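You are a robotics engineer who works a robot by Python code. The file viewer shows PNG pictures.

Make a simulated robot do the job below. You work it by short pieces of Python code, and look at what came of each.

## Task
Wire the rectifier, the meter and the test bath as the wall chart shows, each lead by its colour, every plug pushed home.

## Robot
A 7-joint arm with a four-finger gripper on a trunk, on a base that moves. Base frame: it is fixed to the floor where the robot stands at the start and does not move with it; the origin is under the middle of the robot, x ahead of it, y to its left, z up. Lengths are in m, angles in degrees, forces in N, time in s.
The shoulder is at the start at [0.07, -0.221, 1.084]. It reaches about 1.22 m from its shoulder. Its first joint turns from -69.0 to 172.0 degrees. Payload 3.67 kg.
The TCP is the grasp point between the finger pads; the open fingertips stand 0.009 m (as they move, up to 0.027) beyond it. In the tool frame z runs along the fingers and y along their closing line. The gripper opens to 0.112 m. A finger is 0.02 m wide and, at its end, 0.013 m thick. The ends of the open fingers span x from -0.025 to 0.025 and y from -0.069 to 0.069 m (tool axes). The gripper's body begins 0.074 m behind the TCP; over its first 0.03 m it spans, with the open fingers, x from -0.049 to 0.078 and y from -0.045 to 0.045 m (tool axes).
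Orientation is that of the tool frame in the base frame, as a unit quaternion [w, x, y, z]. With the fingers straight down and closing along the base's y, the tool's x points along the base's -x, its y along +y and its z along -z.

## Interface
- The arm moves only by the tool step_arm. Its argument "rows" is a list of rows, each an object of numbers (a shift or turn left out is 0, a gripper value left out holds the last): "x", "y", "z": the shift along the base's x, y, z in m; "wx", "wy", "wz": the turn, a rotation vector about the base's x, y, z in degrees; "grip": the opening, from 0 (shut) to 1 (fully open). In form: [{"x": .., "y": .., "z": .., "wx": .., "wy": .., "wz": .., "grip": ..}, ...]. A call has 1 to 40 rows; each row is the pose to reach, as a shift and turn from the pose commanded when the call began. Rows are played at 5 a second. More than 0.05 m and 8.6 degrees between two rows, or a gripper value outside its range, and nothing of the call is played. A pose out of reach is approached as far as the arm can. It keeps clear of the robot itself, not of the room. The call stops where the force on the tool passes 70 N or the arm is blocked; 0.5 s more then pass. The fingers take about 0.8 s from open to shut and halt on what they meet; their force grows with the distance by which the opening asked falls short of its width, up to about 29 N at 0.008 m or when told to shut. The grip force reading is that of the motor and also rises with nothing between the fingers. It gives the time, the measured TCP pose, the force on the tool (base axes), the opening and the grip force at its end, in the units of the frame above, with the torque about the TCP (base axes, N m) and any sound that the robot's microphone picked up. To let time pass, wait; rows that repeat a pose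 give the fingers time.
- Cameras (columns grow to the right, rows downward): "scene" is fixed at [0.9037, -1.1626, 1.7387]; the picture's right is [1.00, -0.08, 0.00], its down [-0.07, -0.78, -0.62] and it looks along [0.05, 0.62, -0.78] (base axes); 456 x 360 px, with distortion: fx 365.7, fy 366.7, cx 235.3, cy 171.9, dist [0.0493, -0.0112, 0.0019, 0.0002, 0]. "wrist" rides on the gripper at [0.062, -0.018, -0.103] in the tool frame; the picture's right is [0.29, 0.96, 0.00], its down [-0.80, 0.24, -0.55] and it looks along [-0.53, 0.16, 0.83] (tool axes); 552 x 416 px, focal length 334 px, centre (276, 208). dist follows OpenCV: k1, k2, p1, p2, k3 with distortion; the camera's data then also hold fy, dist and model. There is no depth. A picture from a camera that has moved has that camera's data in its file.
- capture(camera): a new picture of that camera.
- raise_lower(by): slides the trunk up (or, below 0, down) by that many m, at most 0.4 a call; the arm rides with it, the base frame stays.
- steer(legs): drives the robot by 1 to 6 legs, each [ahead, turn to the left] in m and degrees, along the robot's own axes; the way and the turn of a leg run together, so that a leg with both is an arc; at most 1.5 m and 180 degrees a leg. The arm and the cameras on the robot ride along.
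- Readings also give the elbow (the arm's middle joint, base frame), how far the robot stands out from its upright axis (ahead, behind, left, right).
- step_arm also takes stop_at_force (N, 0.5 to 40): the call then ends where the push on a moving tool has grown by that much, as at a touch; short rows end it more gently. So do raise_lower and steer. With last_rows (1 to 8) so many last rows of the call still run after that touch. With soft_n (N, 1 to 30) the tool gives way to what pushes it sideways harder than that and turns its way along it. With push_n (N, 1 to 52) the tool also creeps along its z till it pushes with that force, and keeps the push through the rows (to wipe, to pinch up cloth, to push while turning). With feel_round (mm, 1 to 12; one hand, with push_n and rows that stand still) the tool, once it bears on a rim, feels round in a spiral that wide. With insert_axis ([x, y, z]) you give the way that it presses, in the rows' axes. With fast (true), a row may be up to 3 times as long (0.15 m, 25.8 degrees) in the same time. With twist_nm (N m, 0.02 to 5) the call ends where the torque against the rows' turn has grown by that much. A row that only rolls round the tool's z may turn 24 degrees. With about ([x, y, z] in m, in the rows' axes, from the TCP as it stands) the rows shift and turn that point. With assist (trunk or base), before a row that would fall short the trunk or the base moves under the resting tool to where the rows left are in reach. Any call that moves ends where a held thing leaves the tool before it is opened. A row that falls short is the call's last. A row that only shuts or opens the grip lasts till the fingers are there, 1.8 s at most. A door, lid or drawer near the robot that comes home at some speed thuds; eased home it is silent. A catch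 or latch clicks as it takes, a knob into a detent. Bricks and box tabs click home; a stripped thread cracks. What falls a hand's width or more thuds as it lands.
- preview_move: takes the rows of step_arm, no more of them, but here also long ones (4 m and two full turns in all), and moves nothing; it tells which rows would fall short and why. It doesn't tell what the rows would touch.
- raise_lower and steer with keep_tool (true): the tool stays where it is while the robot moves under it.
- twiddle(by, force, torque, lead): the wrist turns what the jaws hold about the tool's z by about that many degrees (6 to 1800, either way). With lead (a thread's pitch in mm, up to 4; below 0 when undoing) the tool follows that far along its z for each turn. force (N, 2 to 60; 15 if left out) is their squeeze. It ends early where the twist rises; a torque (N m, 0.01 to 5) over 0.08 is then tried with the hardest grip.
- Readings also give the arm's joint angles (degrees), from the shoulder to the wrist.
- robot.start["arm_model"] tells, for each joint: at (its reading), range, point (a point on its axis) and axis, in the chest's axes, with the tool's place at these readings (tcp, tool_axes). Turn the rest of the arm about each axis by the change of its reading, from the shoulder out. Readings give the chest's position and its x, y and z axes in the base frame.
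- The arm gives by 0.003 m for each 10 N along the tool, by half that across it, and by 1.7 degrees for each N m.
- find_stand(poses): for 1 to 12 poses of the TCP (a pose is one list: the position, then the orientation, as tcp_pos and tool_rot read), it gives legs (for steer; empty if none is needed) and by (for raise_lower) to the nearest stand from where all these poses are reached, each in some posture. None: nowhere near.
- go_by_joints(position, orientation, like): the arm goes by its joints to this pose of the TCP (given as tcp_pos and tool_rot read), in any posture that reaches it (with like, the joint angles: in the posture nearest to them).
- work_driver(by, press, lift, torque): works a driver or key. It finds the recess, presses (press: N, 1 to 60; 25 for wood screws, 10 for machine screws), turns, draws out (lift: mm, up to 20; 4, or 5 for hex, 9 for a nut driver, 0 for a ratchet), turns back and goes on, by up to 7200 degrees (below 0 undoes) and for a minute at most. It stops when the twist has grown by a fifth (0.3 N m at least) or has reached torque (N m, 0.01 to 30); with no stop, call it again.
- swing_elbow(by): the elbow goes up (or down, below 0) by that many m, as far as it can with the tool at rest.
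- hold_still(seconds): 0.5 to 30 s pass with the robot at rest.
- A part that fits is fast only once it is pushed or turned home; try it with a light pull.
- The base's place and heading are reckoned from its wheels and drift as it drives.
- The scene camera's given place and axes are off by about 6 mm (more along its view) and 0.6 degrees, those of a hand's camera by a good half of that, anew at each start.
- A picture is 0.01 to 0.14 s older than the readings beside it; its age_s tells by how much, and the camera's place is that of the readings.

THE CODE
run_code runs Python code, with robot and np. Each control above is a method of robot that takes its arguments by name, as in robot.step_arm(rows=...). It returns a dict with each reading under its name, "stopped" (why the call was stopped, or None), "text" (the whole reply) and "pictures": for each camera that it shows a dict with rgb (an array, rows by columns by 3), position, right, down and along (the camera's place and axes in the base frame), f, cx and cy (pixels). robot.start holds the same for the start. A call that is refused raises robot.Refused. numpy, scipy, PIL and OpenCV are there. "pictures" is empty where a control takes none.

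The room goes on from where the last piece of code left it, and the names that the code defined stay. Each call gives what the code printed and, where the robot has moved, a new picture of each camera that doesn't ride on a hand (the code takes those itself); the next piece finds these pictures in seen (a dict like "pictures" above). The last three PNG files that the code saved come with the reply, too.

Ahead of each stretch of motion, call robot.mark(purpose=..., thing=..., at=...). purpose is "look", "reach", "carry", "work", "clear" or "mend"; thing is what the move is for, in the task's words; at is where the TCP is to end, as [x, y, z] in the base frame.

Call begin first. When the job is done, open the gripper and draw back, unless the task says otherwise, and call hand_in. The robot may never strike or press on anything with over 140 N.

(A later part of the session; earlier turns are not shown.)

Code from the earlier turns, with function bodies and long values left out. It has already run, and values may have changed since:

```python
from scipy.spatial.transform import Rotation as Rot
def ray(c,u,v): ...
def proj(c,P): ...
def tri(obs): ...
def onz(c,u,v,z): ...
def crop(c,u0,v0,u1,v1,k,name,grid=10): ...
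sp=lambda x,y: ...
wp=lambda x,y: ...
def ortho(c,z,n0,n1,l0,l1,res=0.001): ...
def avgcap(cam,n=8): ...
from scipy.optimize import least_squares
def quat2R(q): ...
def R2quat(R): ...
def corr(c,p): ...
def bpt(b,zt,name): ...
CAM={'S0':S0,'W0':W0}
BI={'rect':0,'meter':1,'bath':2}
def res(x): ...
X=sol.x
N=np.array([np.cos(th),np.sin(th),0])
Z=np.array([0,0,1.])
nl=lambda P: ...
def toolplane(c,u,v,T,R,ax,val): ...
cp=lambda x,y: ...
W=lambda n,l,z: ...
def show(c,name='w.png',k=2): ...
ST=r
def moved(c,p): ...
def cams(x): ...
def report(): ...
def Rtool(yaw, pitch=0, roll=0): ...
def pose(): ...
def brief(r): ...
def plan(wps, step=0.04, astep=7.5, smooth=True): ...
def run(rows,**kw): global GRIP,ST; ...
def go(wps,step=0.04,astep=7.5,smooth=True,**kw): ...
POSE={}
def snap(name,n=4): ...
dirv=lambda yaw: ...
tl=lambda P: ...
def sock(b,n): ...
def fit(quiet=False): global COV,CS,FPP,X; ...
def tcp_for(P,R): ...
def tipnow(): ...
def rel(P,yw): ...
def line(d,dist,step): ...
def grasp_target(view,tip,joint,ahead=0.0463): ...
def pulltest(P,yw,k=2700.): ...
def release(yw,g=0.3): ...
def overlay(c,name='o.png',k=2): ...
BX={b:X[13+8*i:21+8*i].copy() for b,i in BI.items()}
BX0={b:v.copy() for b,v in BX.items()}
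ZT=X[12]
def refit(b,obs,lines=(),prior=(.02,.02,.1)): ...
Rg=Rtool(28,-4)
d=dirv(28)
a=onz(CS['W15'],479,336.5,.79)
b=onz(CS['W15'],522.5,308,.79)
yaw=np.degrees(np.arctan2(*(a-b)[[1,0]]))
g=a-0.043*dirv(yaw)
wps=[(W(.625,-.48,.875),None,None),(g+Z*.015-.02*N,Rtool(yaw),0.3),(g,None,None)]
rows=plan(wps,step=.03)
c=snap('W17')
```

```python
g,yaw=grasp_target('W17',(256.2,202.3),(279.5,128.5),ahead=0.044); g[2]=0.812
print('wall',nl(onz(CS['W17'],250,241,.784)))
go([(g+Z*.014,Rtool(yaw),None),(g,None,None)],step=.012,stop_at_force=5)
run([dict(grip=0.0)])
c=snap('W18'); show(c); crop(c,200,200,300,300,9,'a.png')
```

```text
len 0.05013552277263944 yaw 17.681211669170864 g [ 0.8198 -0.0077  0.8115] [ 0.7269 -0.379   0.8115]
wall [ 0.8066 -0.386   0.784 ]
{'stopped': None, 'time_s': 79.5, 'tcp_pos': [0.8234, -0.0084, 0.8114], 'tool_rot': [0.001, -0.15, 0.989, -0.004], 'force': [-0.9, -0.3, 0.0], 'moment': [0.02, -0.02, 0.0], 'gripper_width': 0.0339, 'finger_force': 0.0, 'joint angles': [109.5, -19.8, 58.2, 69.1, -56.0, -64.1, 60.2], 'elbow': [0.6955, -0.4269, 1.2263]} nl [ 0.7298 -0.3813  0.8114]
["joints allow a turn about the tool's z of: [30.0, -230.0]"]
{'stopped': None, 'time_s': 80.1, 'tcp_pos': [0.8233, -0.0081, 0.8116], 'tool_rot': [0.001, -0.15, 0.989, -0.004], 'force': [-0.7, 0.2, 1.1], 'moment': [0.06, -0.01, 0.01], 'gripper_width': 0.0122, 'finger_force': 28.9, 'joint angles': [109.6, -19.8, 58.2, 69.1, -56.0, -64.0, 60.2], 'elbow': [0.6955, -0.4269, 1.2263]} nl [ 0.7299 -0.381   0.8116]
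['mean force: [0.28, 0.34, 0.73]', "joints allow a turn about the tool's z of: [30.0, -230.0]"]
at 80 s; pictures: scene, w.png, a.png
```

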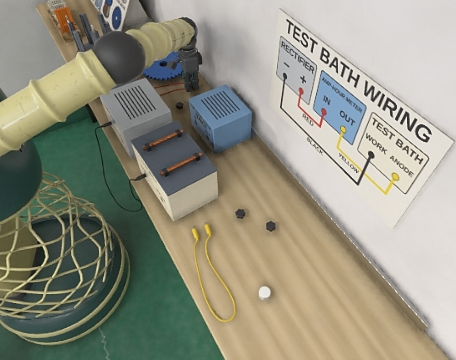

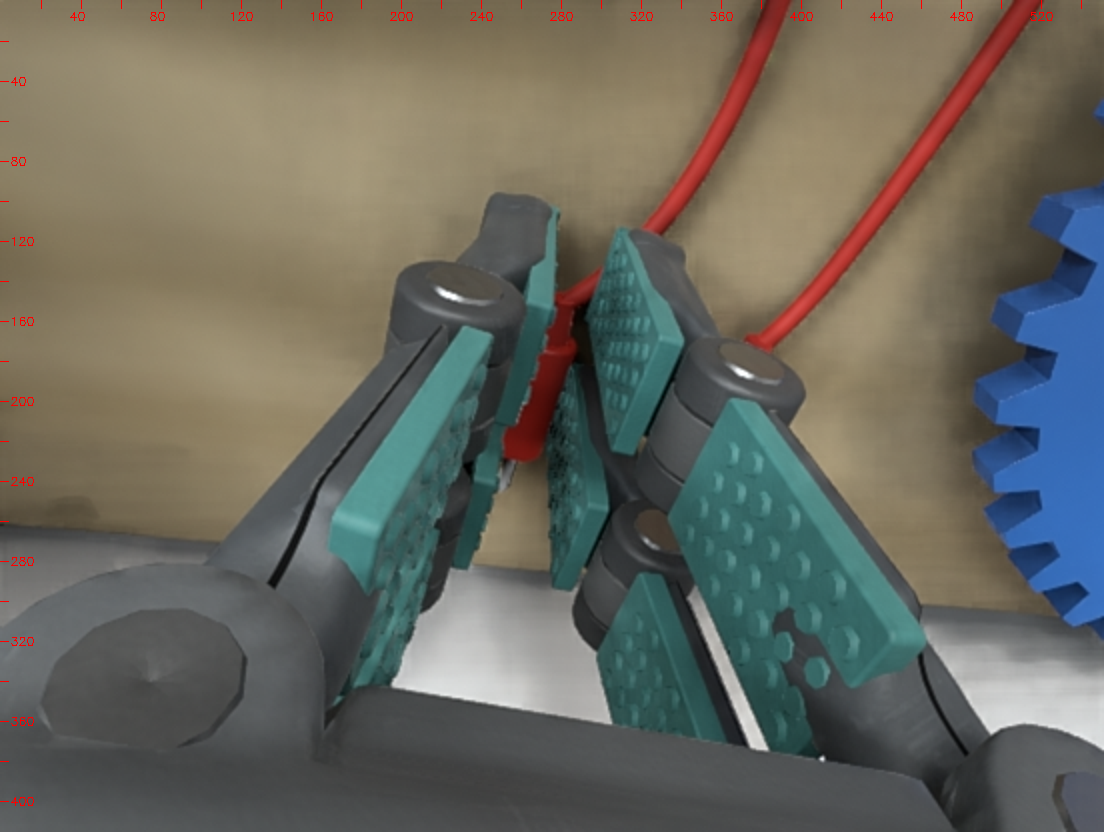

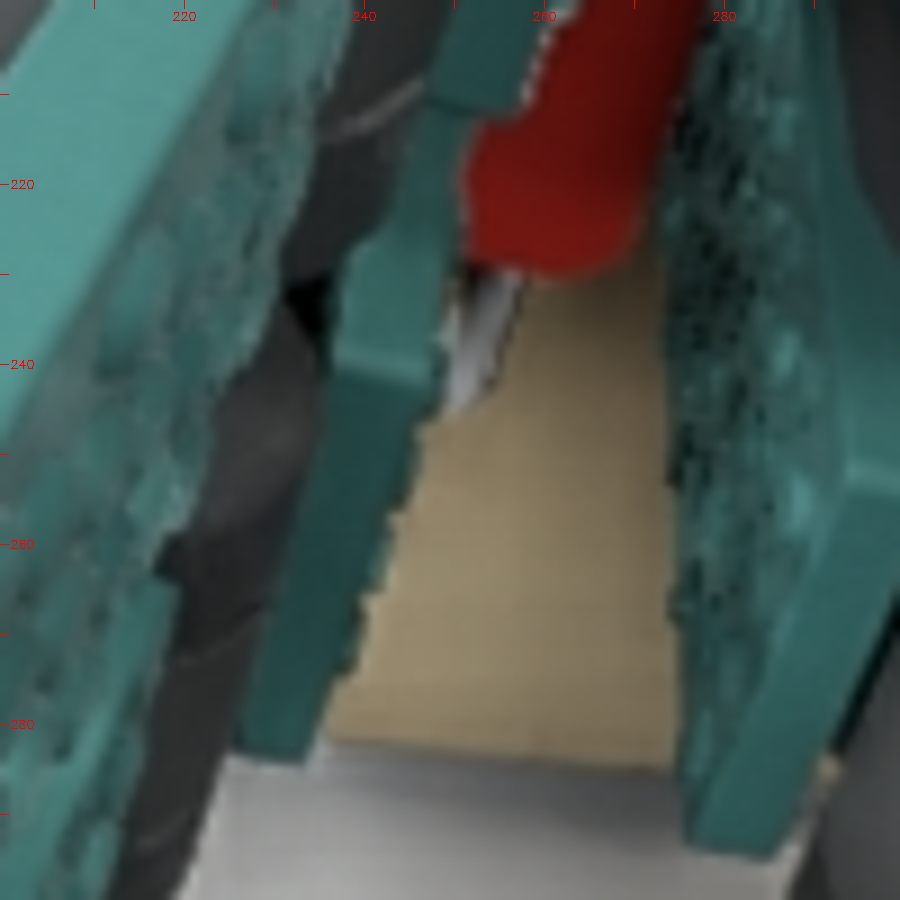

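```python
for k in POSE:
    T,R=POSE[k]; print(k,R.T@(np.array(CAM[k]['position'])-T))
print(toolplane(CS['W18'],250.5,245.8,*POSE['W18'],2,.0226), toolplane(CS['W11'],247.8,255,*POSE['W11'],2,.0224))
```

```text
W2 [ 0.0618 -0.018  -0.1025]
W3 [ 0.0617 -0.0175 -0.1027]
W4 [ 0.0624 -0.0174 -0.1027]
W5 [ 0.062  -0.018  -0.1016]
W0 [ 0.0632 -0.0203 -0.1032]
W6 [ 0.0621 -0.0188 -0.102 ]
W7 [ 0.062  -0.0198 -0.102 ]
W8 [ 0.0615 -0.0179 -0.1013]
W9 [ 0.0618 -0.0202 -0.1015]
W10 [ 0.0616 -0.0178 -0.1026]
W11 [ 0.0615 -0.0184 -0.1038]
W12 [ 0.0609 -0.0189 -0.105 ]
W13 [ 0.0611 -0.0182 -0.1037]
W14 [ 0.0617 -0.0174 -0.1031]
W15 [ 0.0632 -0.0202 -0.1023]
W16 [ 0.0622 -0.0193 -0.1036]
W17 [ 0.0598 -0.0193 -0.1038]
W18 [ 0.0605 -0.0176 -0.1029]
[-0.0443  0.0026  0.0226] [-0.049   0.0013  0.0224]
at 80 s; pictures: none, as the robot has not moved
```

```python
def camM(c):
    M=np.array([c['right'],c['down'],c['along']]).T; U,_,Vt=np.linalg.svd(M); return U@Vt
RC=Rot.from_matrix([POSE[k][1].T@camM(CAM[k]) for k in POSE]).mean().as_matrix(); PC=np.array([.0617,-.0182,-.1027])
def pose_of(c):
    R=camM(c)@RC.T; return np.array(c['position'])-R@PC,R
for k in POSE: POSE[k]=pose_of(CAM[k])
def pose(): return pose_of(robot.capture(camera='wrist')['pictures']['wrist'])
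print([pose()[0] for i in range(3)],ST['tcp_pos'])
def tip_in(view,u,v,z): return toolplane(corr(CAM[view],X[6:12]),u,v,*POSE[view],2,z)
for v in ('W4','W10','W18'): print(v,POSE[v][0][2], (POSE[v][0]+POSE[v][1]@[-.017,0,0])[2]-.79)
print(tip_in('W5',247.8,254.8,.022),tip_in('W11',247.8,255,.0204),tip_in('W18',250.5,245.8,.0216))
for v,b,n in (('W7','bath','sL'),('W8','bath','sL'),('W12','rect','sL')):
    T,R=POSE[v]; print(v,R.T@(bpt(BX0[b],ZT,n)-T))
```

```text
[array([ 0.8242, -0.0069,  0.8119]), array([ 0.8242, -0.0069,  0.8119]), array([ 0.8242, -0.0069,  0.8119])] [0.8233, -0.0081, 0.8116]
W4 0.8122050190113219 0.022198851147498644
W10 0.8101969821946837 0.020295613480152297
W18 0.8118824057284578 0.021907379773799418
[-0.0481  0.0015  0.022 ] [-0.0469  0.0013  0.0204] [-0.042   0.0013  0.0216]
W7 [-0.0409  0.0011  0.0233]
W8 [-0.0329  0.0005  0.0229]
W12 [-0.033   0.0016  0.0237]
at 80 s; pictures: none, as the robot has not moved
```

```python
TIP=np.array([-.042,.0013,.0219])
def sock(b,n):
    P=bpt(BX[b],ZT,n); P[2]=0.8308; return P,np.degrees(BX[b][2])
Pi,yi=sock('meter','sL'); d=dirv(yi); Rg=Rtool(yi,0.5)
wps=[(W(.72,-.385,.89),None,None),(W(.625,-.46,.90),Rg,None),(W(.596,-.50,.865),None,None),(W(.593,-.525,.856),None,None)]
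rows=plan(wps,step=.028); print(len(rows),robot.preview_move(rows=rows)['text'])
robot.mark(purpose='carry',thing='red plug to the meter IN socket',at=tcp_for(Pi+0.014*d,Rg).tolist())
go(wps,step=.028); print(rel(Pi,yi))
c=snap('W19'); show(c); overlay(CS['W19']); print(proj(CS['W19'],bpt(BX['meter'],ZT,'sL')))
```

```text
13 every row is in reach
{'stopped': None, 'time_s': 83.2, 'tcp_pos': [0.7659, -0.1977, 0.8563], 'tool_rot': [0.004, -0.231, 0.973, 0.002], 'force': [0.2, -0.1, -0.3], 'moment': [0.0, -0.02, -0.05], 'gripper_width': 0.0122, 'finger_force': 28.7, 'joint angles': [120.5, 0.2, 57.4, 102.1, -61.5, -55.6, 59.5], 'elbow': [0.7055, -0.6034, 1.3284]} nl [ 0.5927 -0.5239  0.8563]
["joints allow a turn about the tool's z of: [130.0, -240.0]"]
[-0.0051  0.0707  0.0054]
[ 99.8252 211.9481]
at 83 s; pictures: scene, w.png, o.png
```

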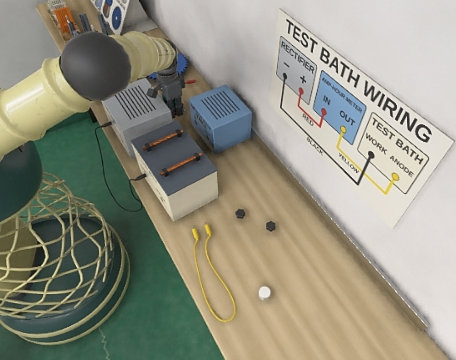

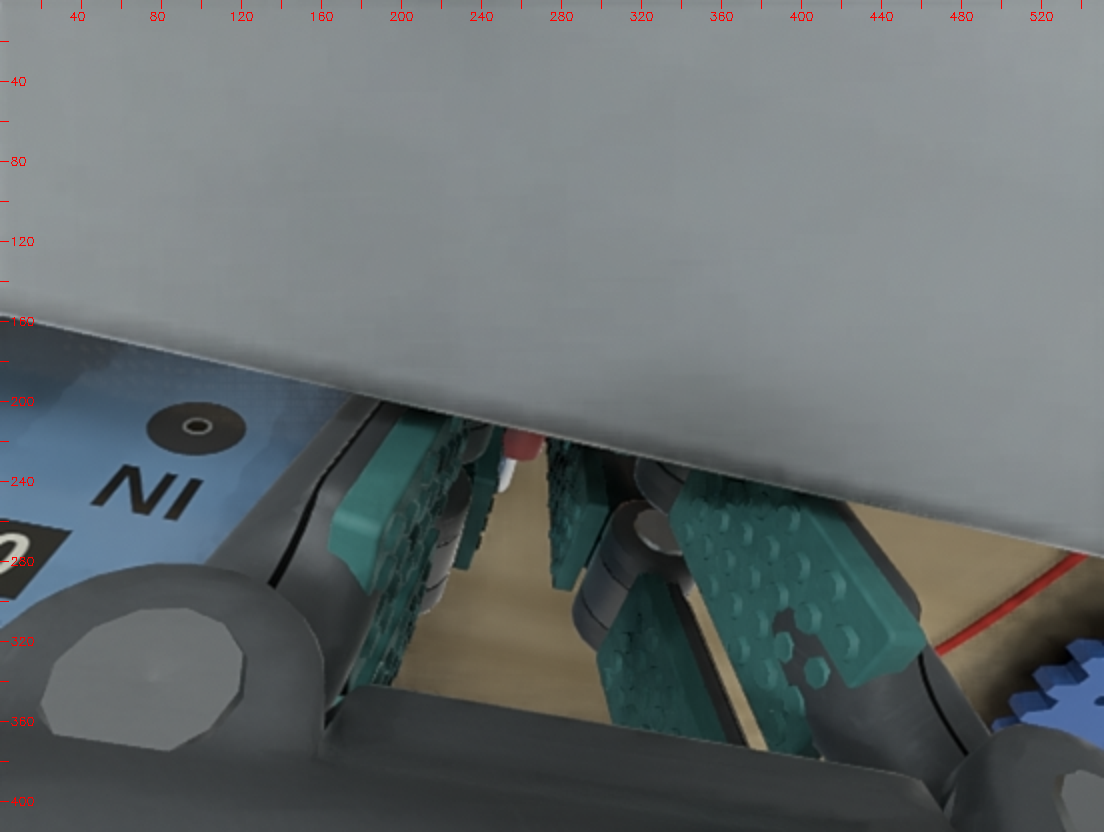

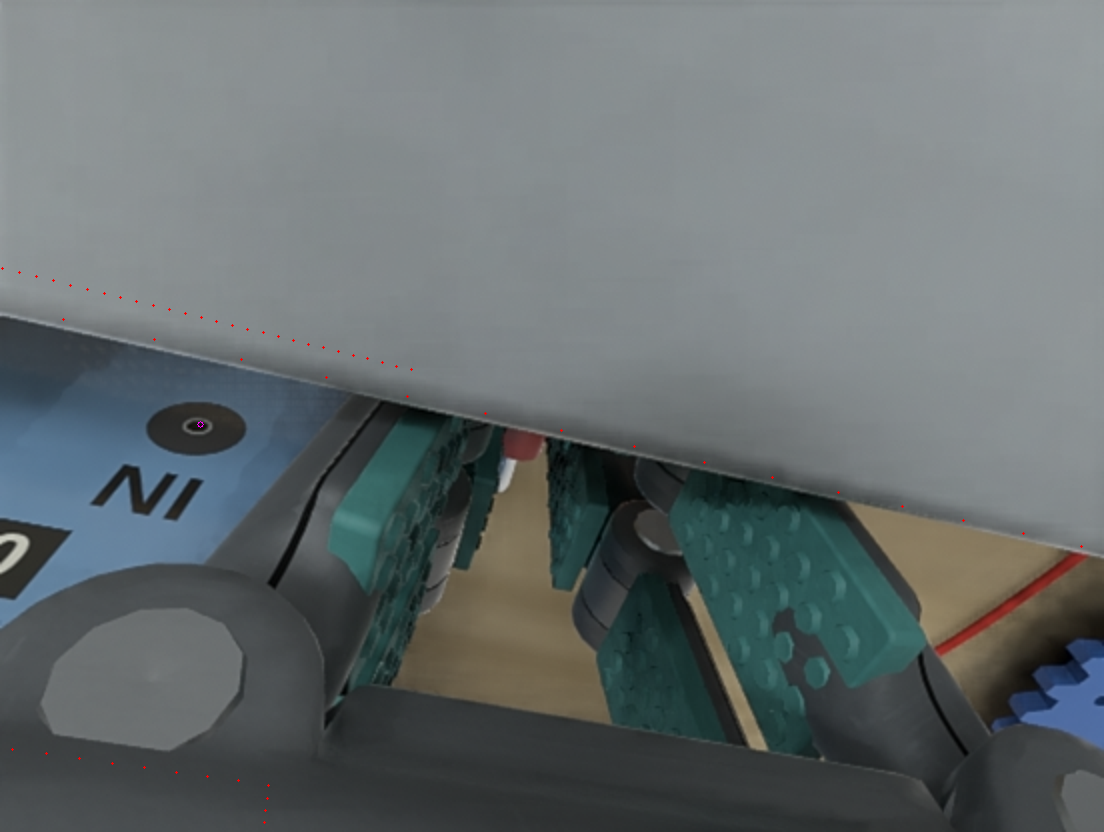

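```python
print(tri([(CS['W16'],20.2,210.7),(CS['W19'],98.4,212.7)]))
Pi=onz(CS['W19'],98.4,212.7,.8308); yi=27.2; d=dirv(yi); Rg=Rtool(yi,1); print(nl(Pi))
go([(tcp_for(Pi-0.0045*d,Rg),Rg,None)],step=.01,stop_at_force=4); print(rel(Pi,yi))
c=snap('W20'); show(c); crop(c,200,200,300,300,9,'a.png'); print(proj(CS['W20'],Pi))
```

```text
(array([ 0.8409, -0.2401,  0.83  ]), [0.0001, 0.0001])
[ 0.6397 -0.5954  0.8308]
{'stopped': None, 'time_s': 86.5, 'tcp_pos': [0.7993, -0.2621, 0.8503], 'tool_rot': [0.01, -0.236, 0.972, 0.002], 'force': [0.2, -0.4, -1.1], 'moment': [0.03, 0.03, 0.01], 'gripper_width': 0.0122, 'finger_force': 28.8, 'joint angles': [120.5, 6.3, 54.7, 104.6, -64.2, -55.0, 55.3], 'elbow': [0.7048, -0.6613, 1.3289]} nl [ 0.5932 -0.5964  0.8503]
["joints allow a turn about the tool's z of: [150.0, -230.0]"]
[-0.0044 -0.0003  0.0005]
[248.8751 251.4777]
at 86 s; pictures: scene, w.png, a.png
```

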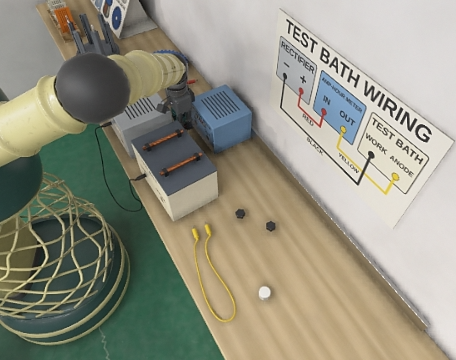

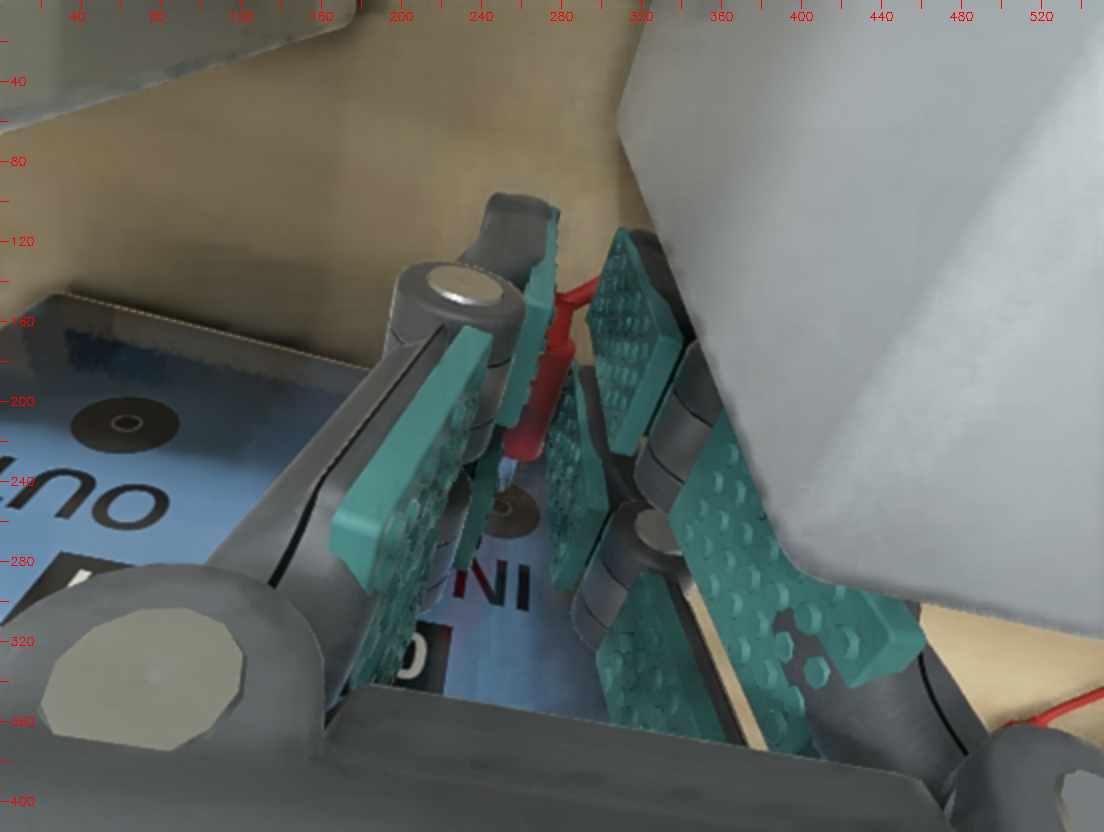

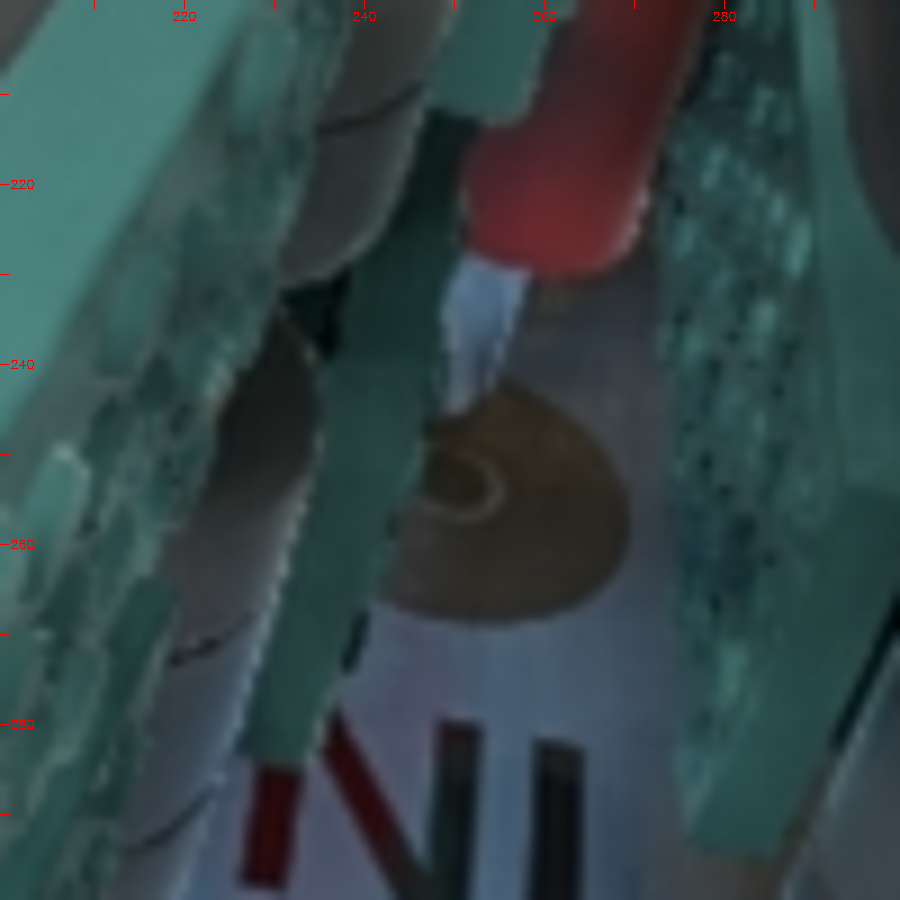

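```python
Pi=onz(CS['W20'],249.7,253,.8308); Po=onz(CS['W20'],63,211.3,.8308); print(nl(Pi),nl(Po))
robot.mark(purpose='work',thing='red plug into the meter IN socket',at=tcp_for(Pi+0.014*d,Rg).tolist())
go([(tcp_for(Pi+0.004*d,Rg),Rg,None)],step=.003,stop_at_force=5); print(rel(Pi,yi))
if rel(Pi,yi)[0]>0.001:
    run([dict(x=0.0)]*8,push_n=18,insert_axis=d.tolist(),soft_n=2); print(rel(Pi,yi))
c=snap('W21'); crop(c,200,200,300,300,9,'a.png'); overlay(CS['W21'])
```

```text
[ 0.6405 -0.5948  0.8308] [ 0.641  -0.6799  0.8308]
{'stopped': "stopped in row 5: the force on the tool changed by as much as was asked; the commanded pose now lies on the row's line, as far along as the tool got", 'time_s': 88.0, 'tcp_pos': [0.8015, -0.2604, 0.8501], 'tool_rot': [0.009, -0.236, 0.972, 0.001], 'force': [-1.0, -0.4, -0.7], 'moment': [-0.02, 0.02, -0.04], 'gripper_width': 0.0122, 'finger_force': 28.5, 'joint angles': [120.4, 6.0, 54.6, 103.9, -63.8, -55.0, 54.9], 'elbow': [0.7055, -0.6591, 1.3289]} nl [ 0.5959 -0.5959  0.8501]
["joints allow a turn about the tool's z of: [150.0, -230.0]", "stopped in row 5: the force on the tool changed by as much as was asked; the commanded pose now lies on the row's line, as far along as the tool got"]
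[-0.0022 -0.0004 -0.0015]
at 88 s; pictures: scene, a.png, o.png
```

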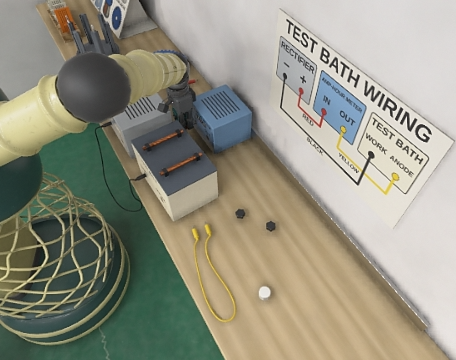

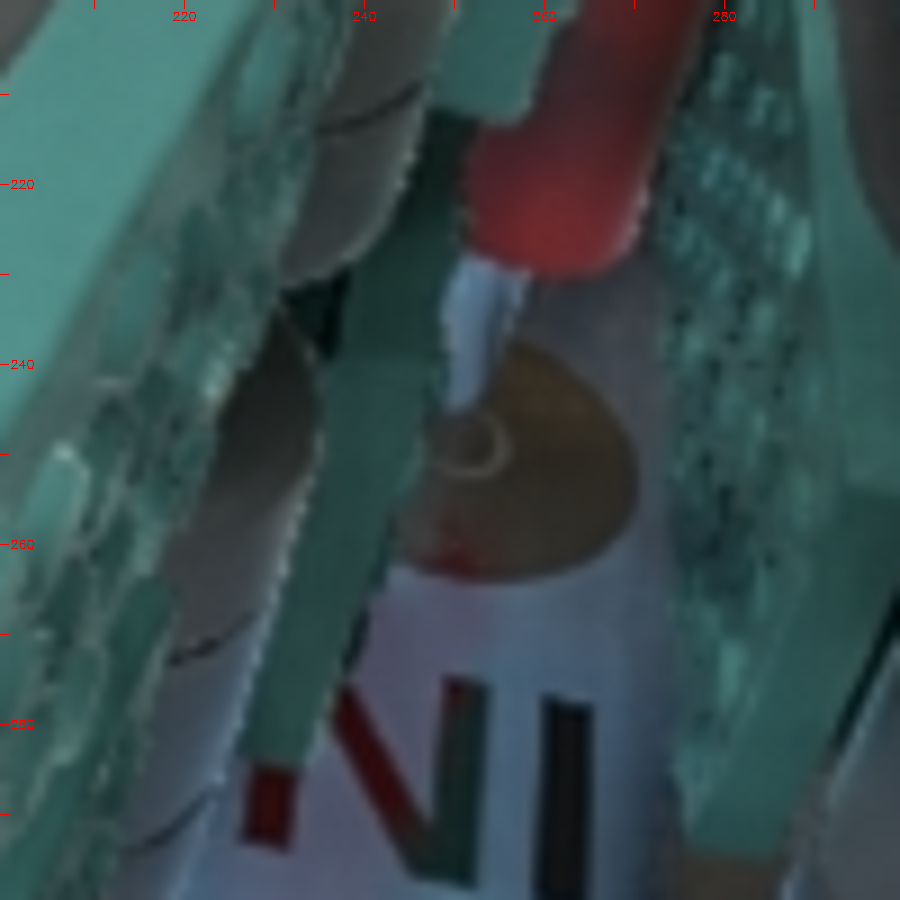

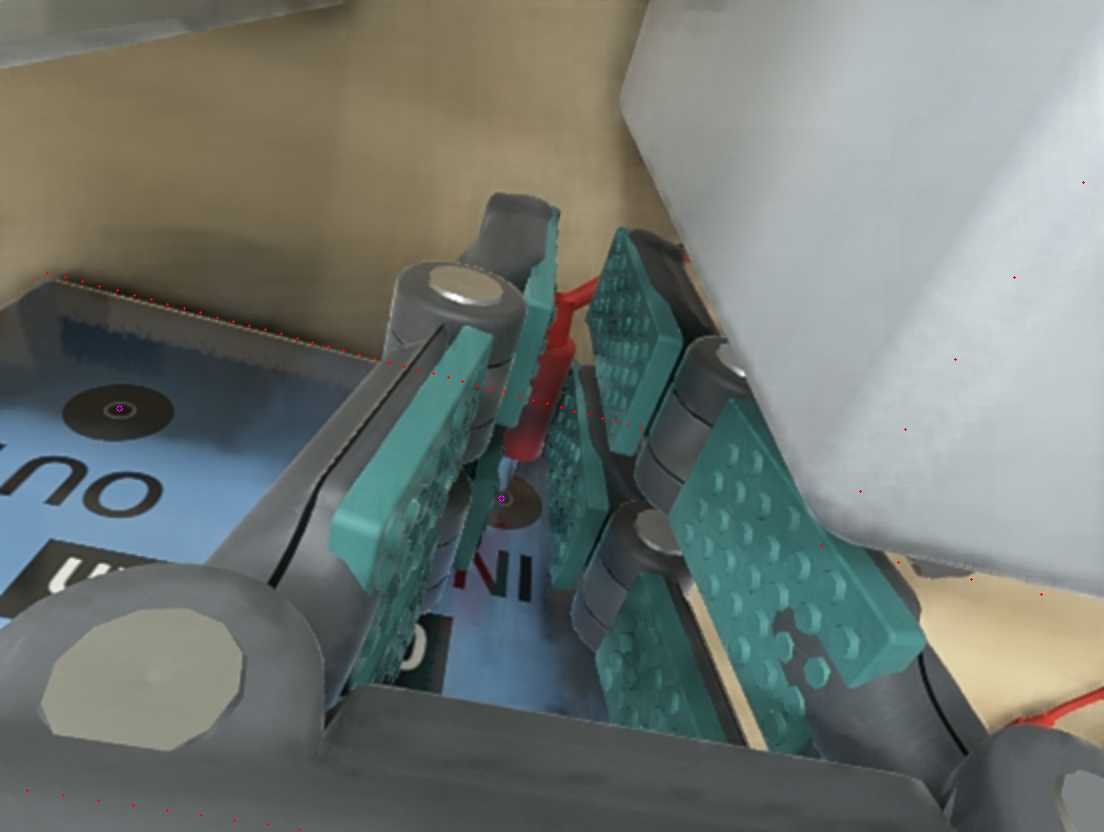

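```python
rows=[dict(x=float(d[0]*s),y=float(d[1]*s),z=z) for s,z in [(0,.002),(.001,.002),(.003,.002),(.005,.002),(.007,.002)]]
run(rows,stop_at_force=5); print(rel(Pi,yi))
if rel(Pi,yi)[0]>0.0015:
    run([dict(x=0.0)]*8,push_n=18,insert_axis=d.tolist(),soft_n=2); print(rel(Pi,yi))
c=snap('W22'); crop(c,200,200,300,300,9,'a.png'); overlay(CS['W22'])
```

```text
{'stopped': "stopped in row 5: the force on the tool changed by as much as was asked; the commanded pose now lies on the row's line, as far along as the tool got", 'time_s': 89.5, 'tcp_pos': [0.8044, -0.2587, 0.8525], 'tool_rot': [0.011, -0.237, 0.971, 0.002], 'force': [-0.4, 0.1, 2.7], 'moment': [0.1, -0.1, 0.0], 'gripper_width': 0.0122, 'finger_force': 29.1, 'joint angles': [120.6, 5.9, 54.6, 103.7, -63.7, -55.0, 54.7], 'elbow': [0.7039, -0.6588, 1.3313]} nl [ 0.5993 -0.5957  0.8525]
["joints allow a turn about the tool's z of: [150.0, -230.0]", "stopped in row 5: the force on the tool changed by as much as was asked; the commanded pose now lies on the row's line, as far along as the tool got"]
[0.0014 0.0018 0.0015]
at 90 s; pictures: scene, a.png, o.png
```

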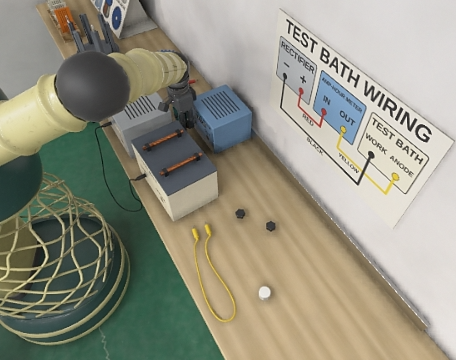

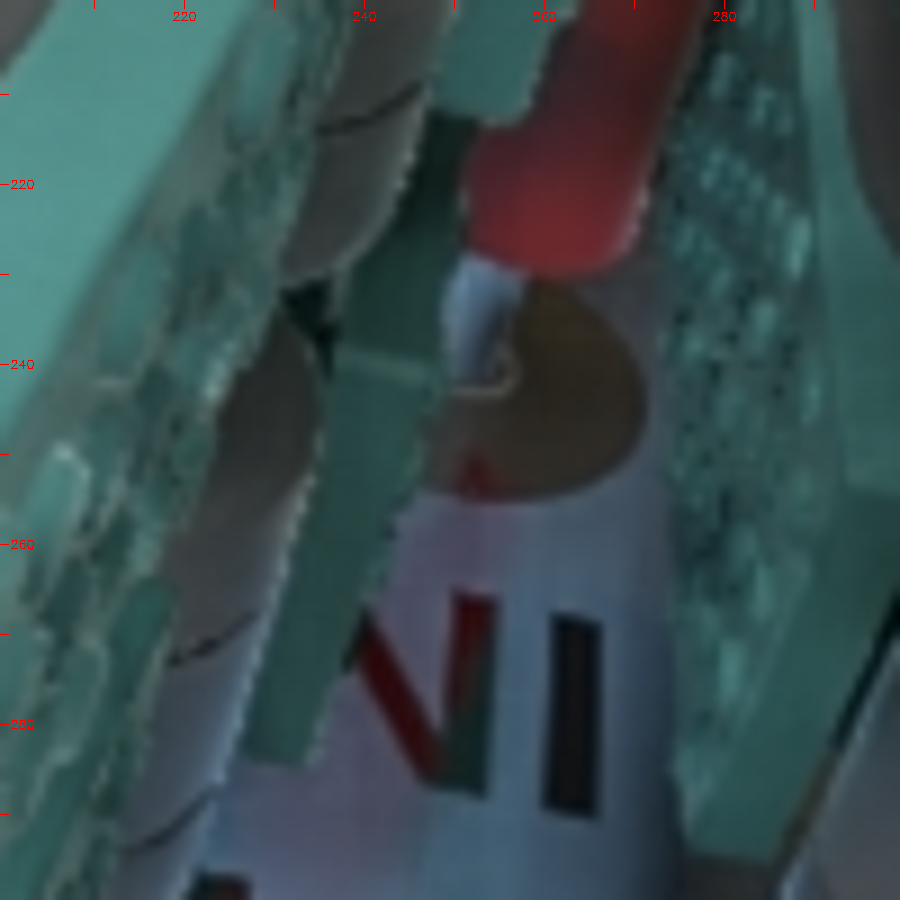

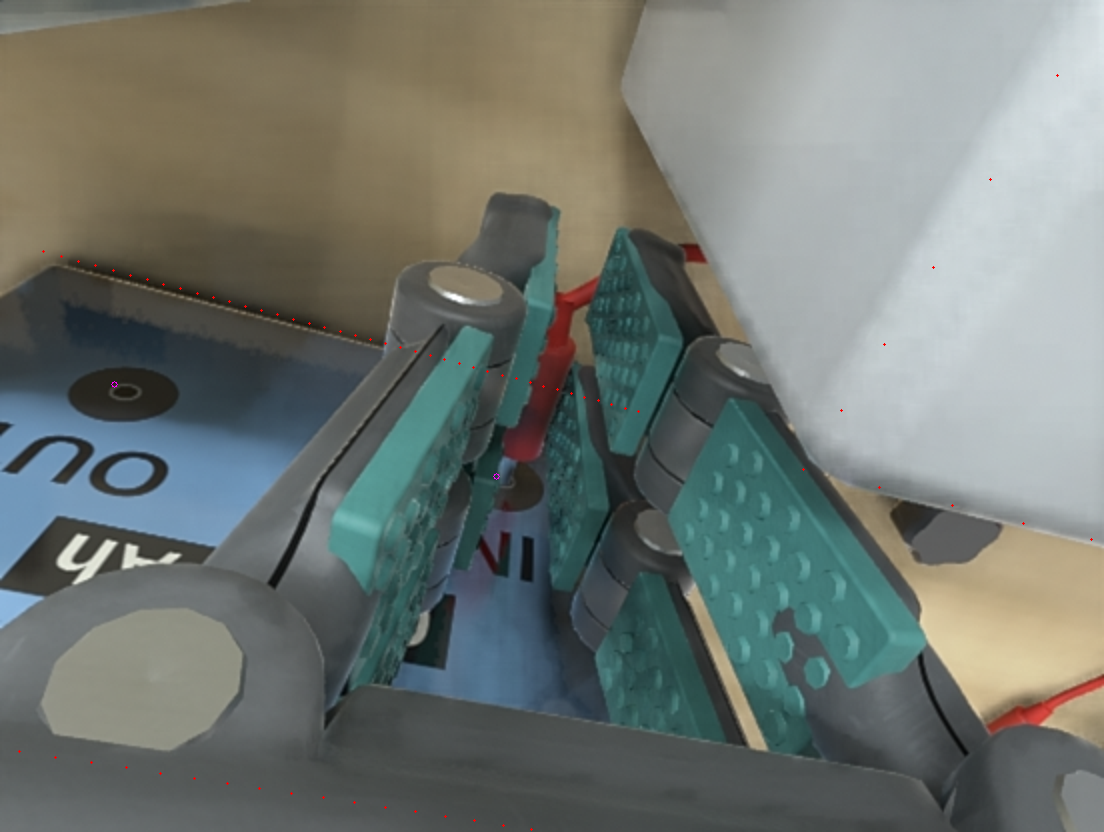

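```python
run([dict(x=0.0)]*9,push_n=18,insert_axis=d.tolist(),soft_n=2); print(rel(Pi,yi))
c=snap('W23'); crop(c,200,200,300,300,9,'a.png'); overlay(CS['W23'])
```

```text
{'stopped': None, 'time_s': 91.8, 'tcp_pos': [0.8163, -0.2512, 0.8559], 'tool_rot': [-0.002, -0.234, 0.972, 0.001], 'force': [-8.5, -4.1, 3.5], 'moment': [-0.04, 0.13, 0.04], 'gripper_width': 0.0115, 'finger_force': 28.9, 'joint angles': [119.6, 5.2, 55.0, 100.7, -61.5, -56.9, 52.3], 'elbow': [0.7087, -0.6511, 1.3225]} nl [ 0.6133 -0.5944  0.8559]
['mean force: [-6.99, -2.66, 2.88]', "joints allow a turn about the tool's z of: [150.0, -230.0]"]
[0.0144 0.0008 0.0017]
at 92 s; pictures: scene, a.png, o.png
```

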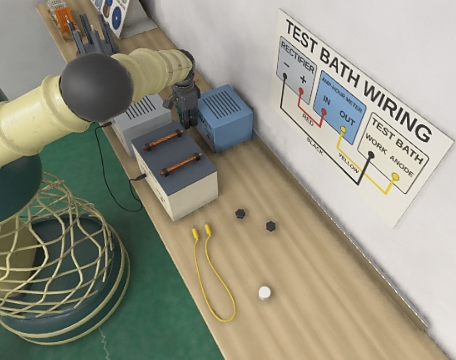

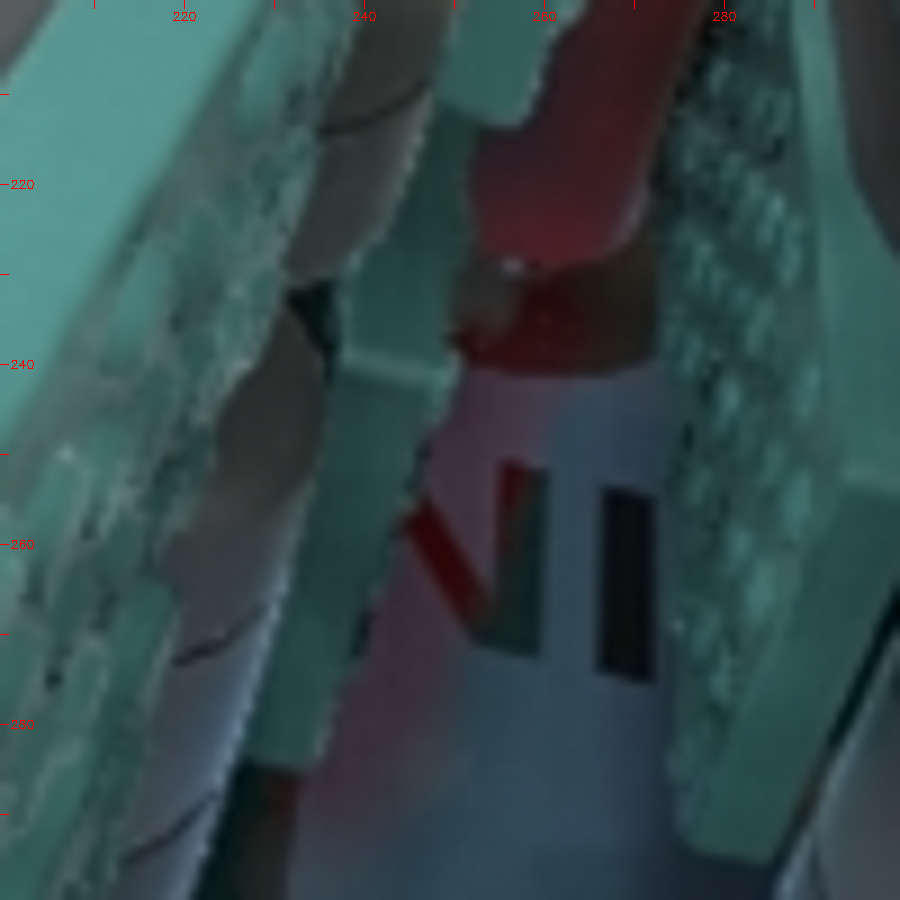

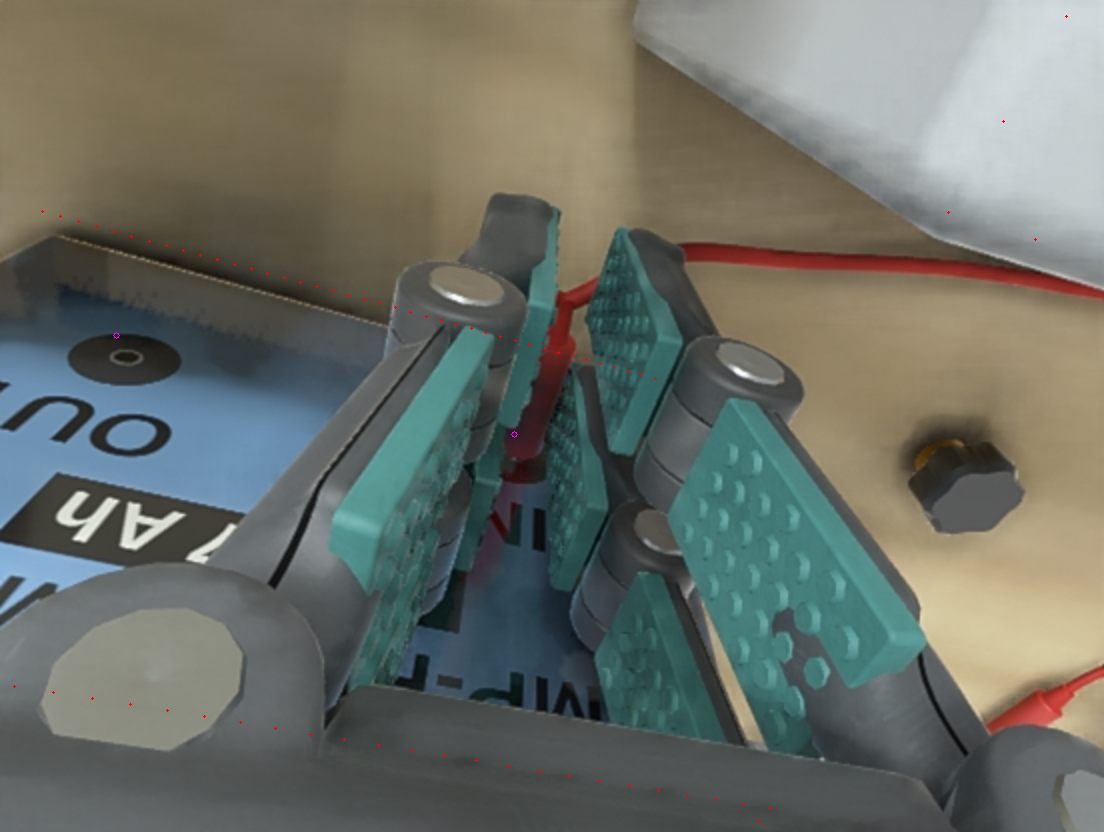

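```python
run([dict(x=0.0)]*7,push_n=18,insert_axis=d.tolist(),soft_n=3); print(rel(Pi,yi))
c=snap('W24'); crop(c,200,200,300,300,9,'a.png'); overlay(CS['W24'])
```

```text
{'stopped': None, 'time_s': 93.7, 'tcp_pos': [0.822, -0.2493, 0.8579], 'tool_rot': [0.002, -0.235, 0.972, 0.001], 'force': [-6.1, -2.7, 10.6], 'moment': [0.03, -0.1, -0.03], 'gripper_width': 0.0, 'finger_force': 21.4, 'joint angles': [119.6, 4.9, 55.1, 99.6, -61.2, -57.1, 51.7], 'elbow': [0.71, -0.6495, 1.3238]} nl [ 0.6192 -0.5953  0.8579]
['mean force: [-9.82, -3.58, 3.09]', "joints allow a turn about the tool's z of: [150.0, -230.0]", 'heard: snap']
[0.0226 0.0012 0.005 ]
at 94 s; pictures: scene, a.png, o.png
```

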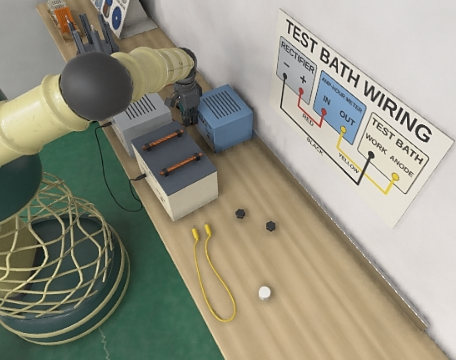

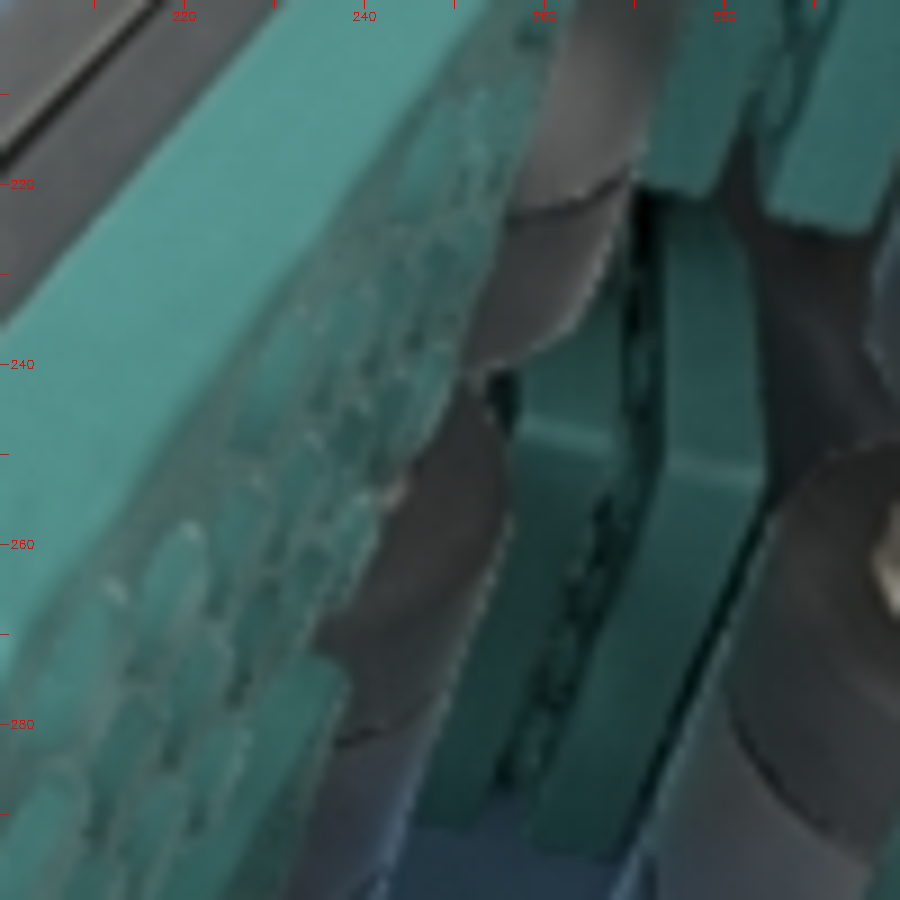

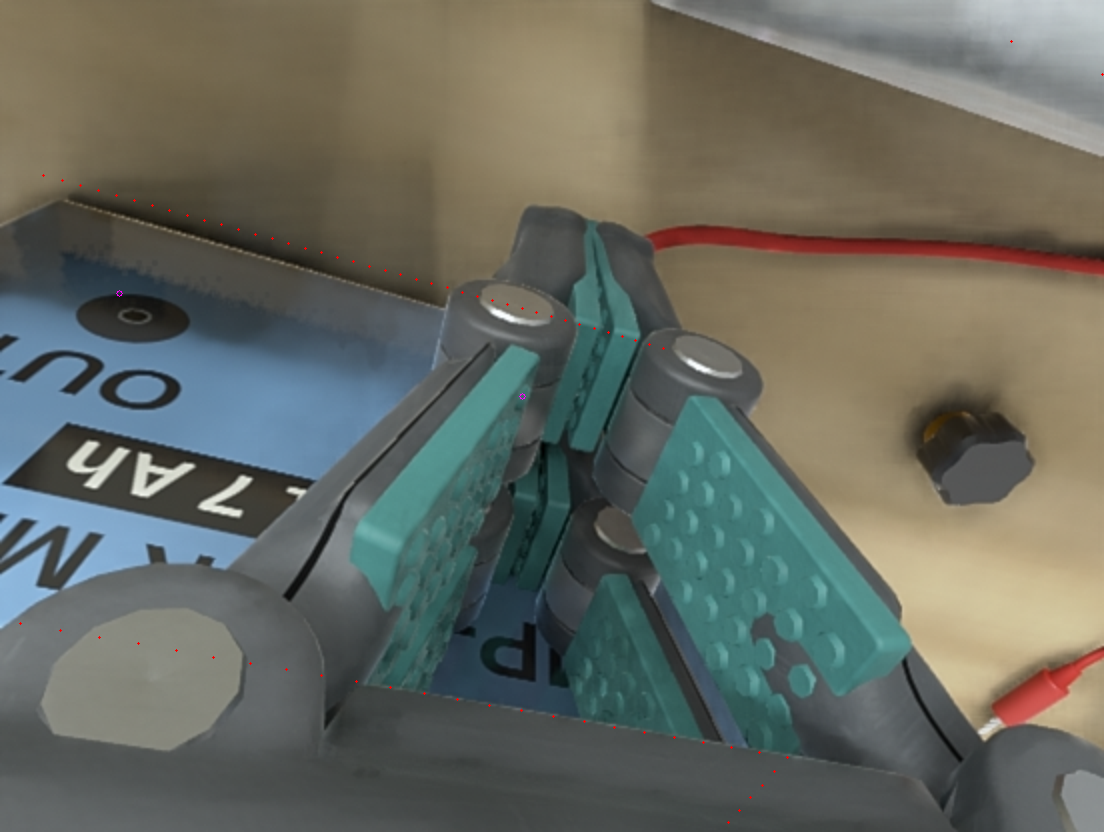

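```python
robot.mark(purpose='mend',thing='red plug in IN, fingers slipped off it',at=(pose()[0]-.005*d-Z*.008).tolist())
run([dict(x=float(-d[0]*.004),y=float(-d[1]*.004),z=.003,grip=0.28),dict(x=float(-d[0]*.008),y=float(-d[1]*.008),z=.003,grip=0.28)])
c=snap('W25'); crop(c,210,130,330,260,8,'a.png'); overlay(CS['W25'])
```

```text
{'stopped': None, 'time_s': 94.5, 'tcp_pos': [0.8169, -0.2507, 0.8581], 'tool_rot': [0.003, -0.234, 0.972, 0.002], 'force': [-0.7, -0.2, 0.0], 'moment': [0.0, -0.02, -0.01], 'gripper_width': 0.0306, 'finger_force': 0.0, 'joint angles': [120.2, 5.1, 54.9, 100.8, -61.3, -56.6, 52.4], 'elbow': [0.708, -0.6486, 1.3265]} nl [ 0.614  -0.5942  0.8581]
["joints allow a turn about the tool's z of: [150.0, -230.0]"]
at 94 s; pictures: scene, a.png, o.png
```

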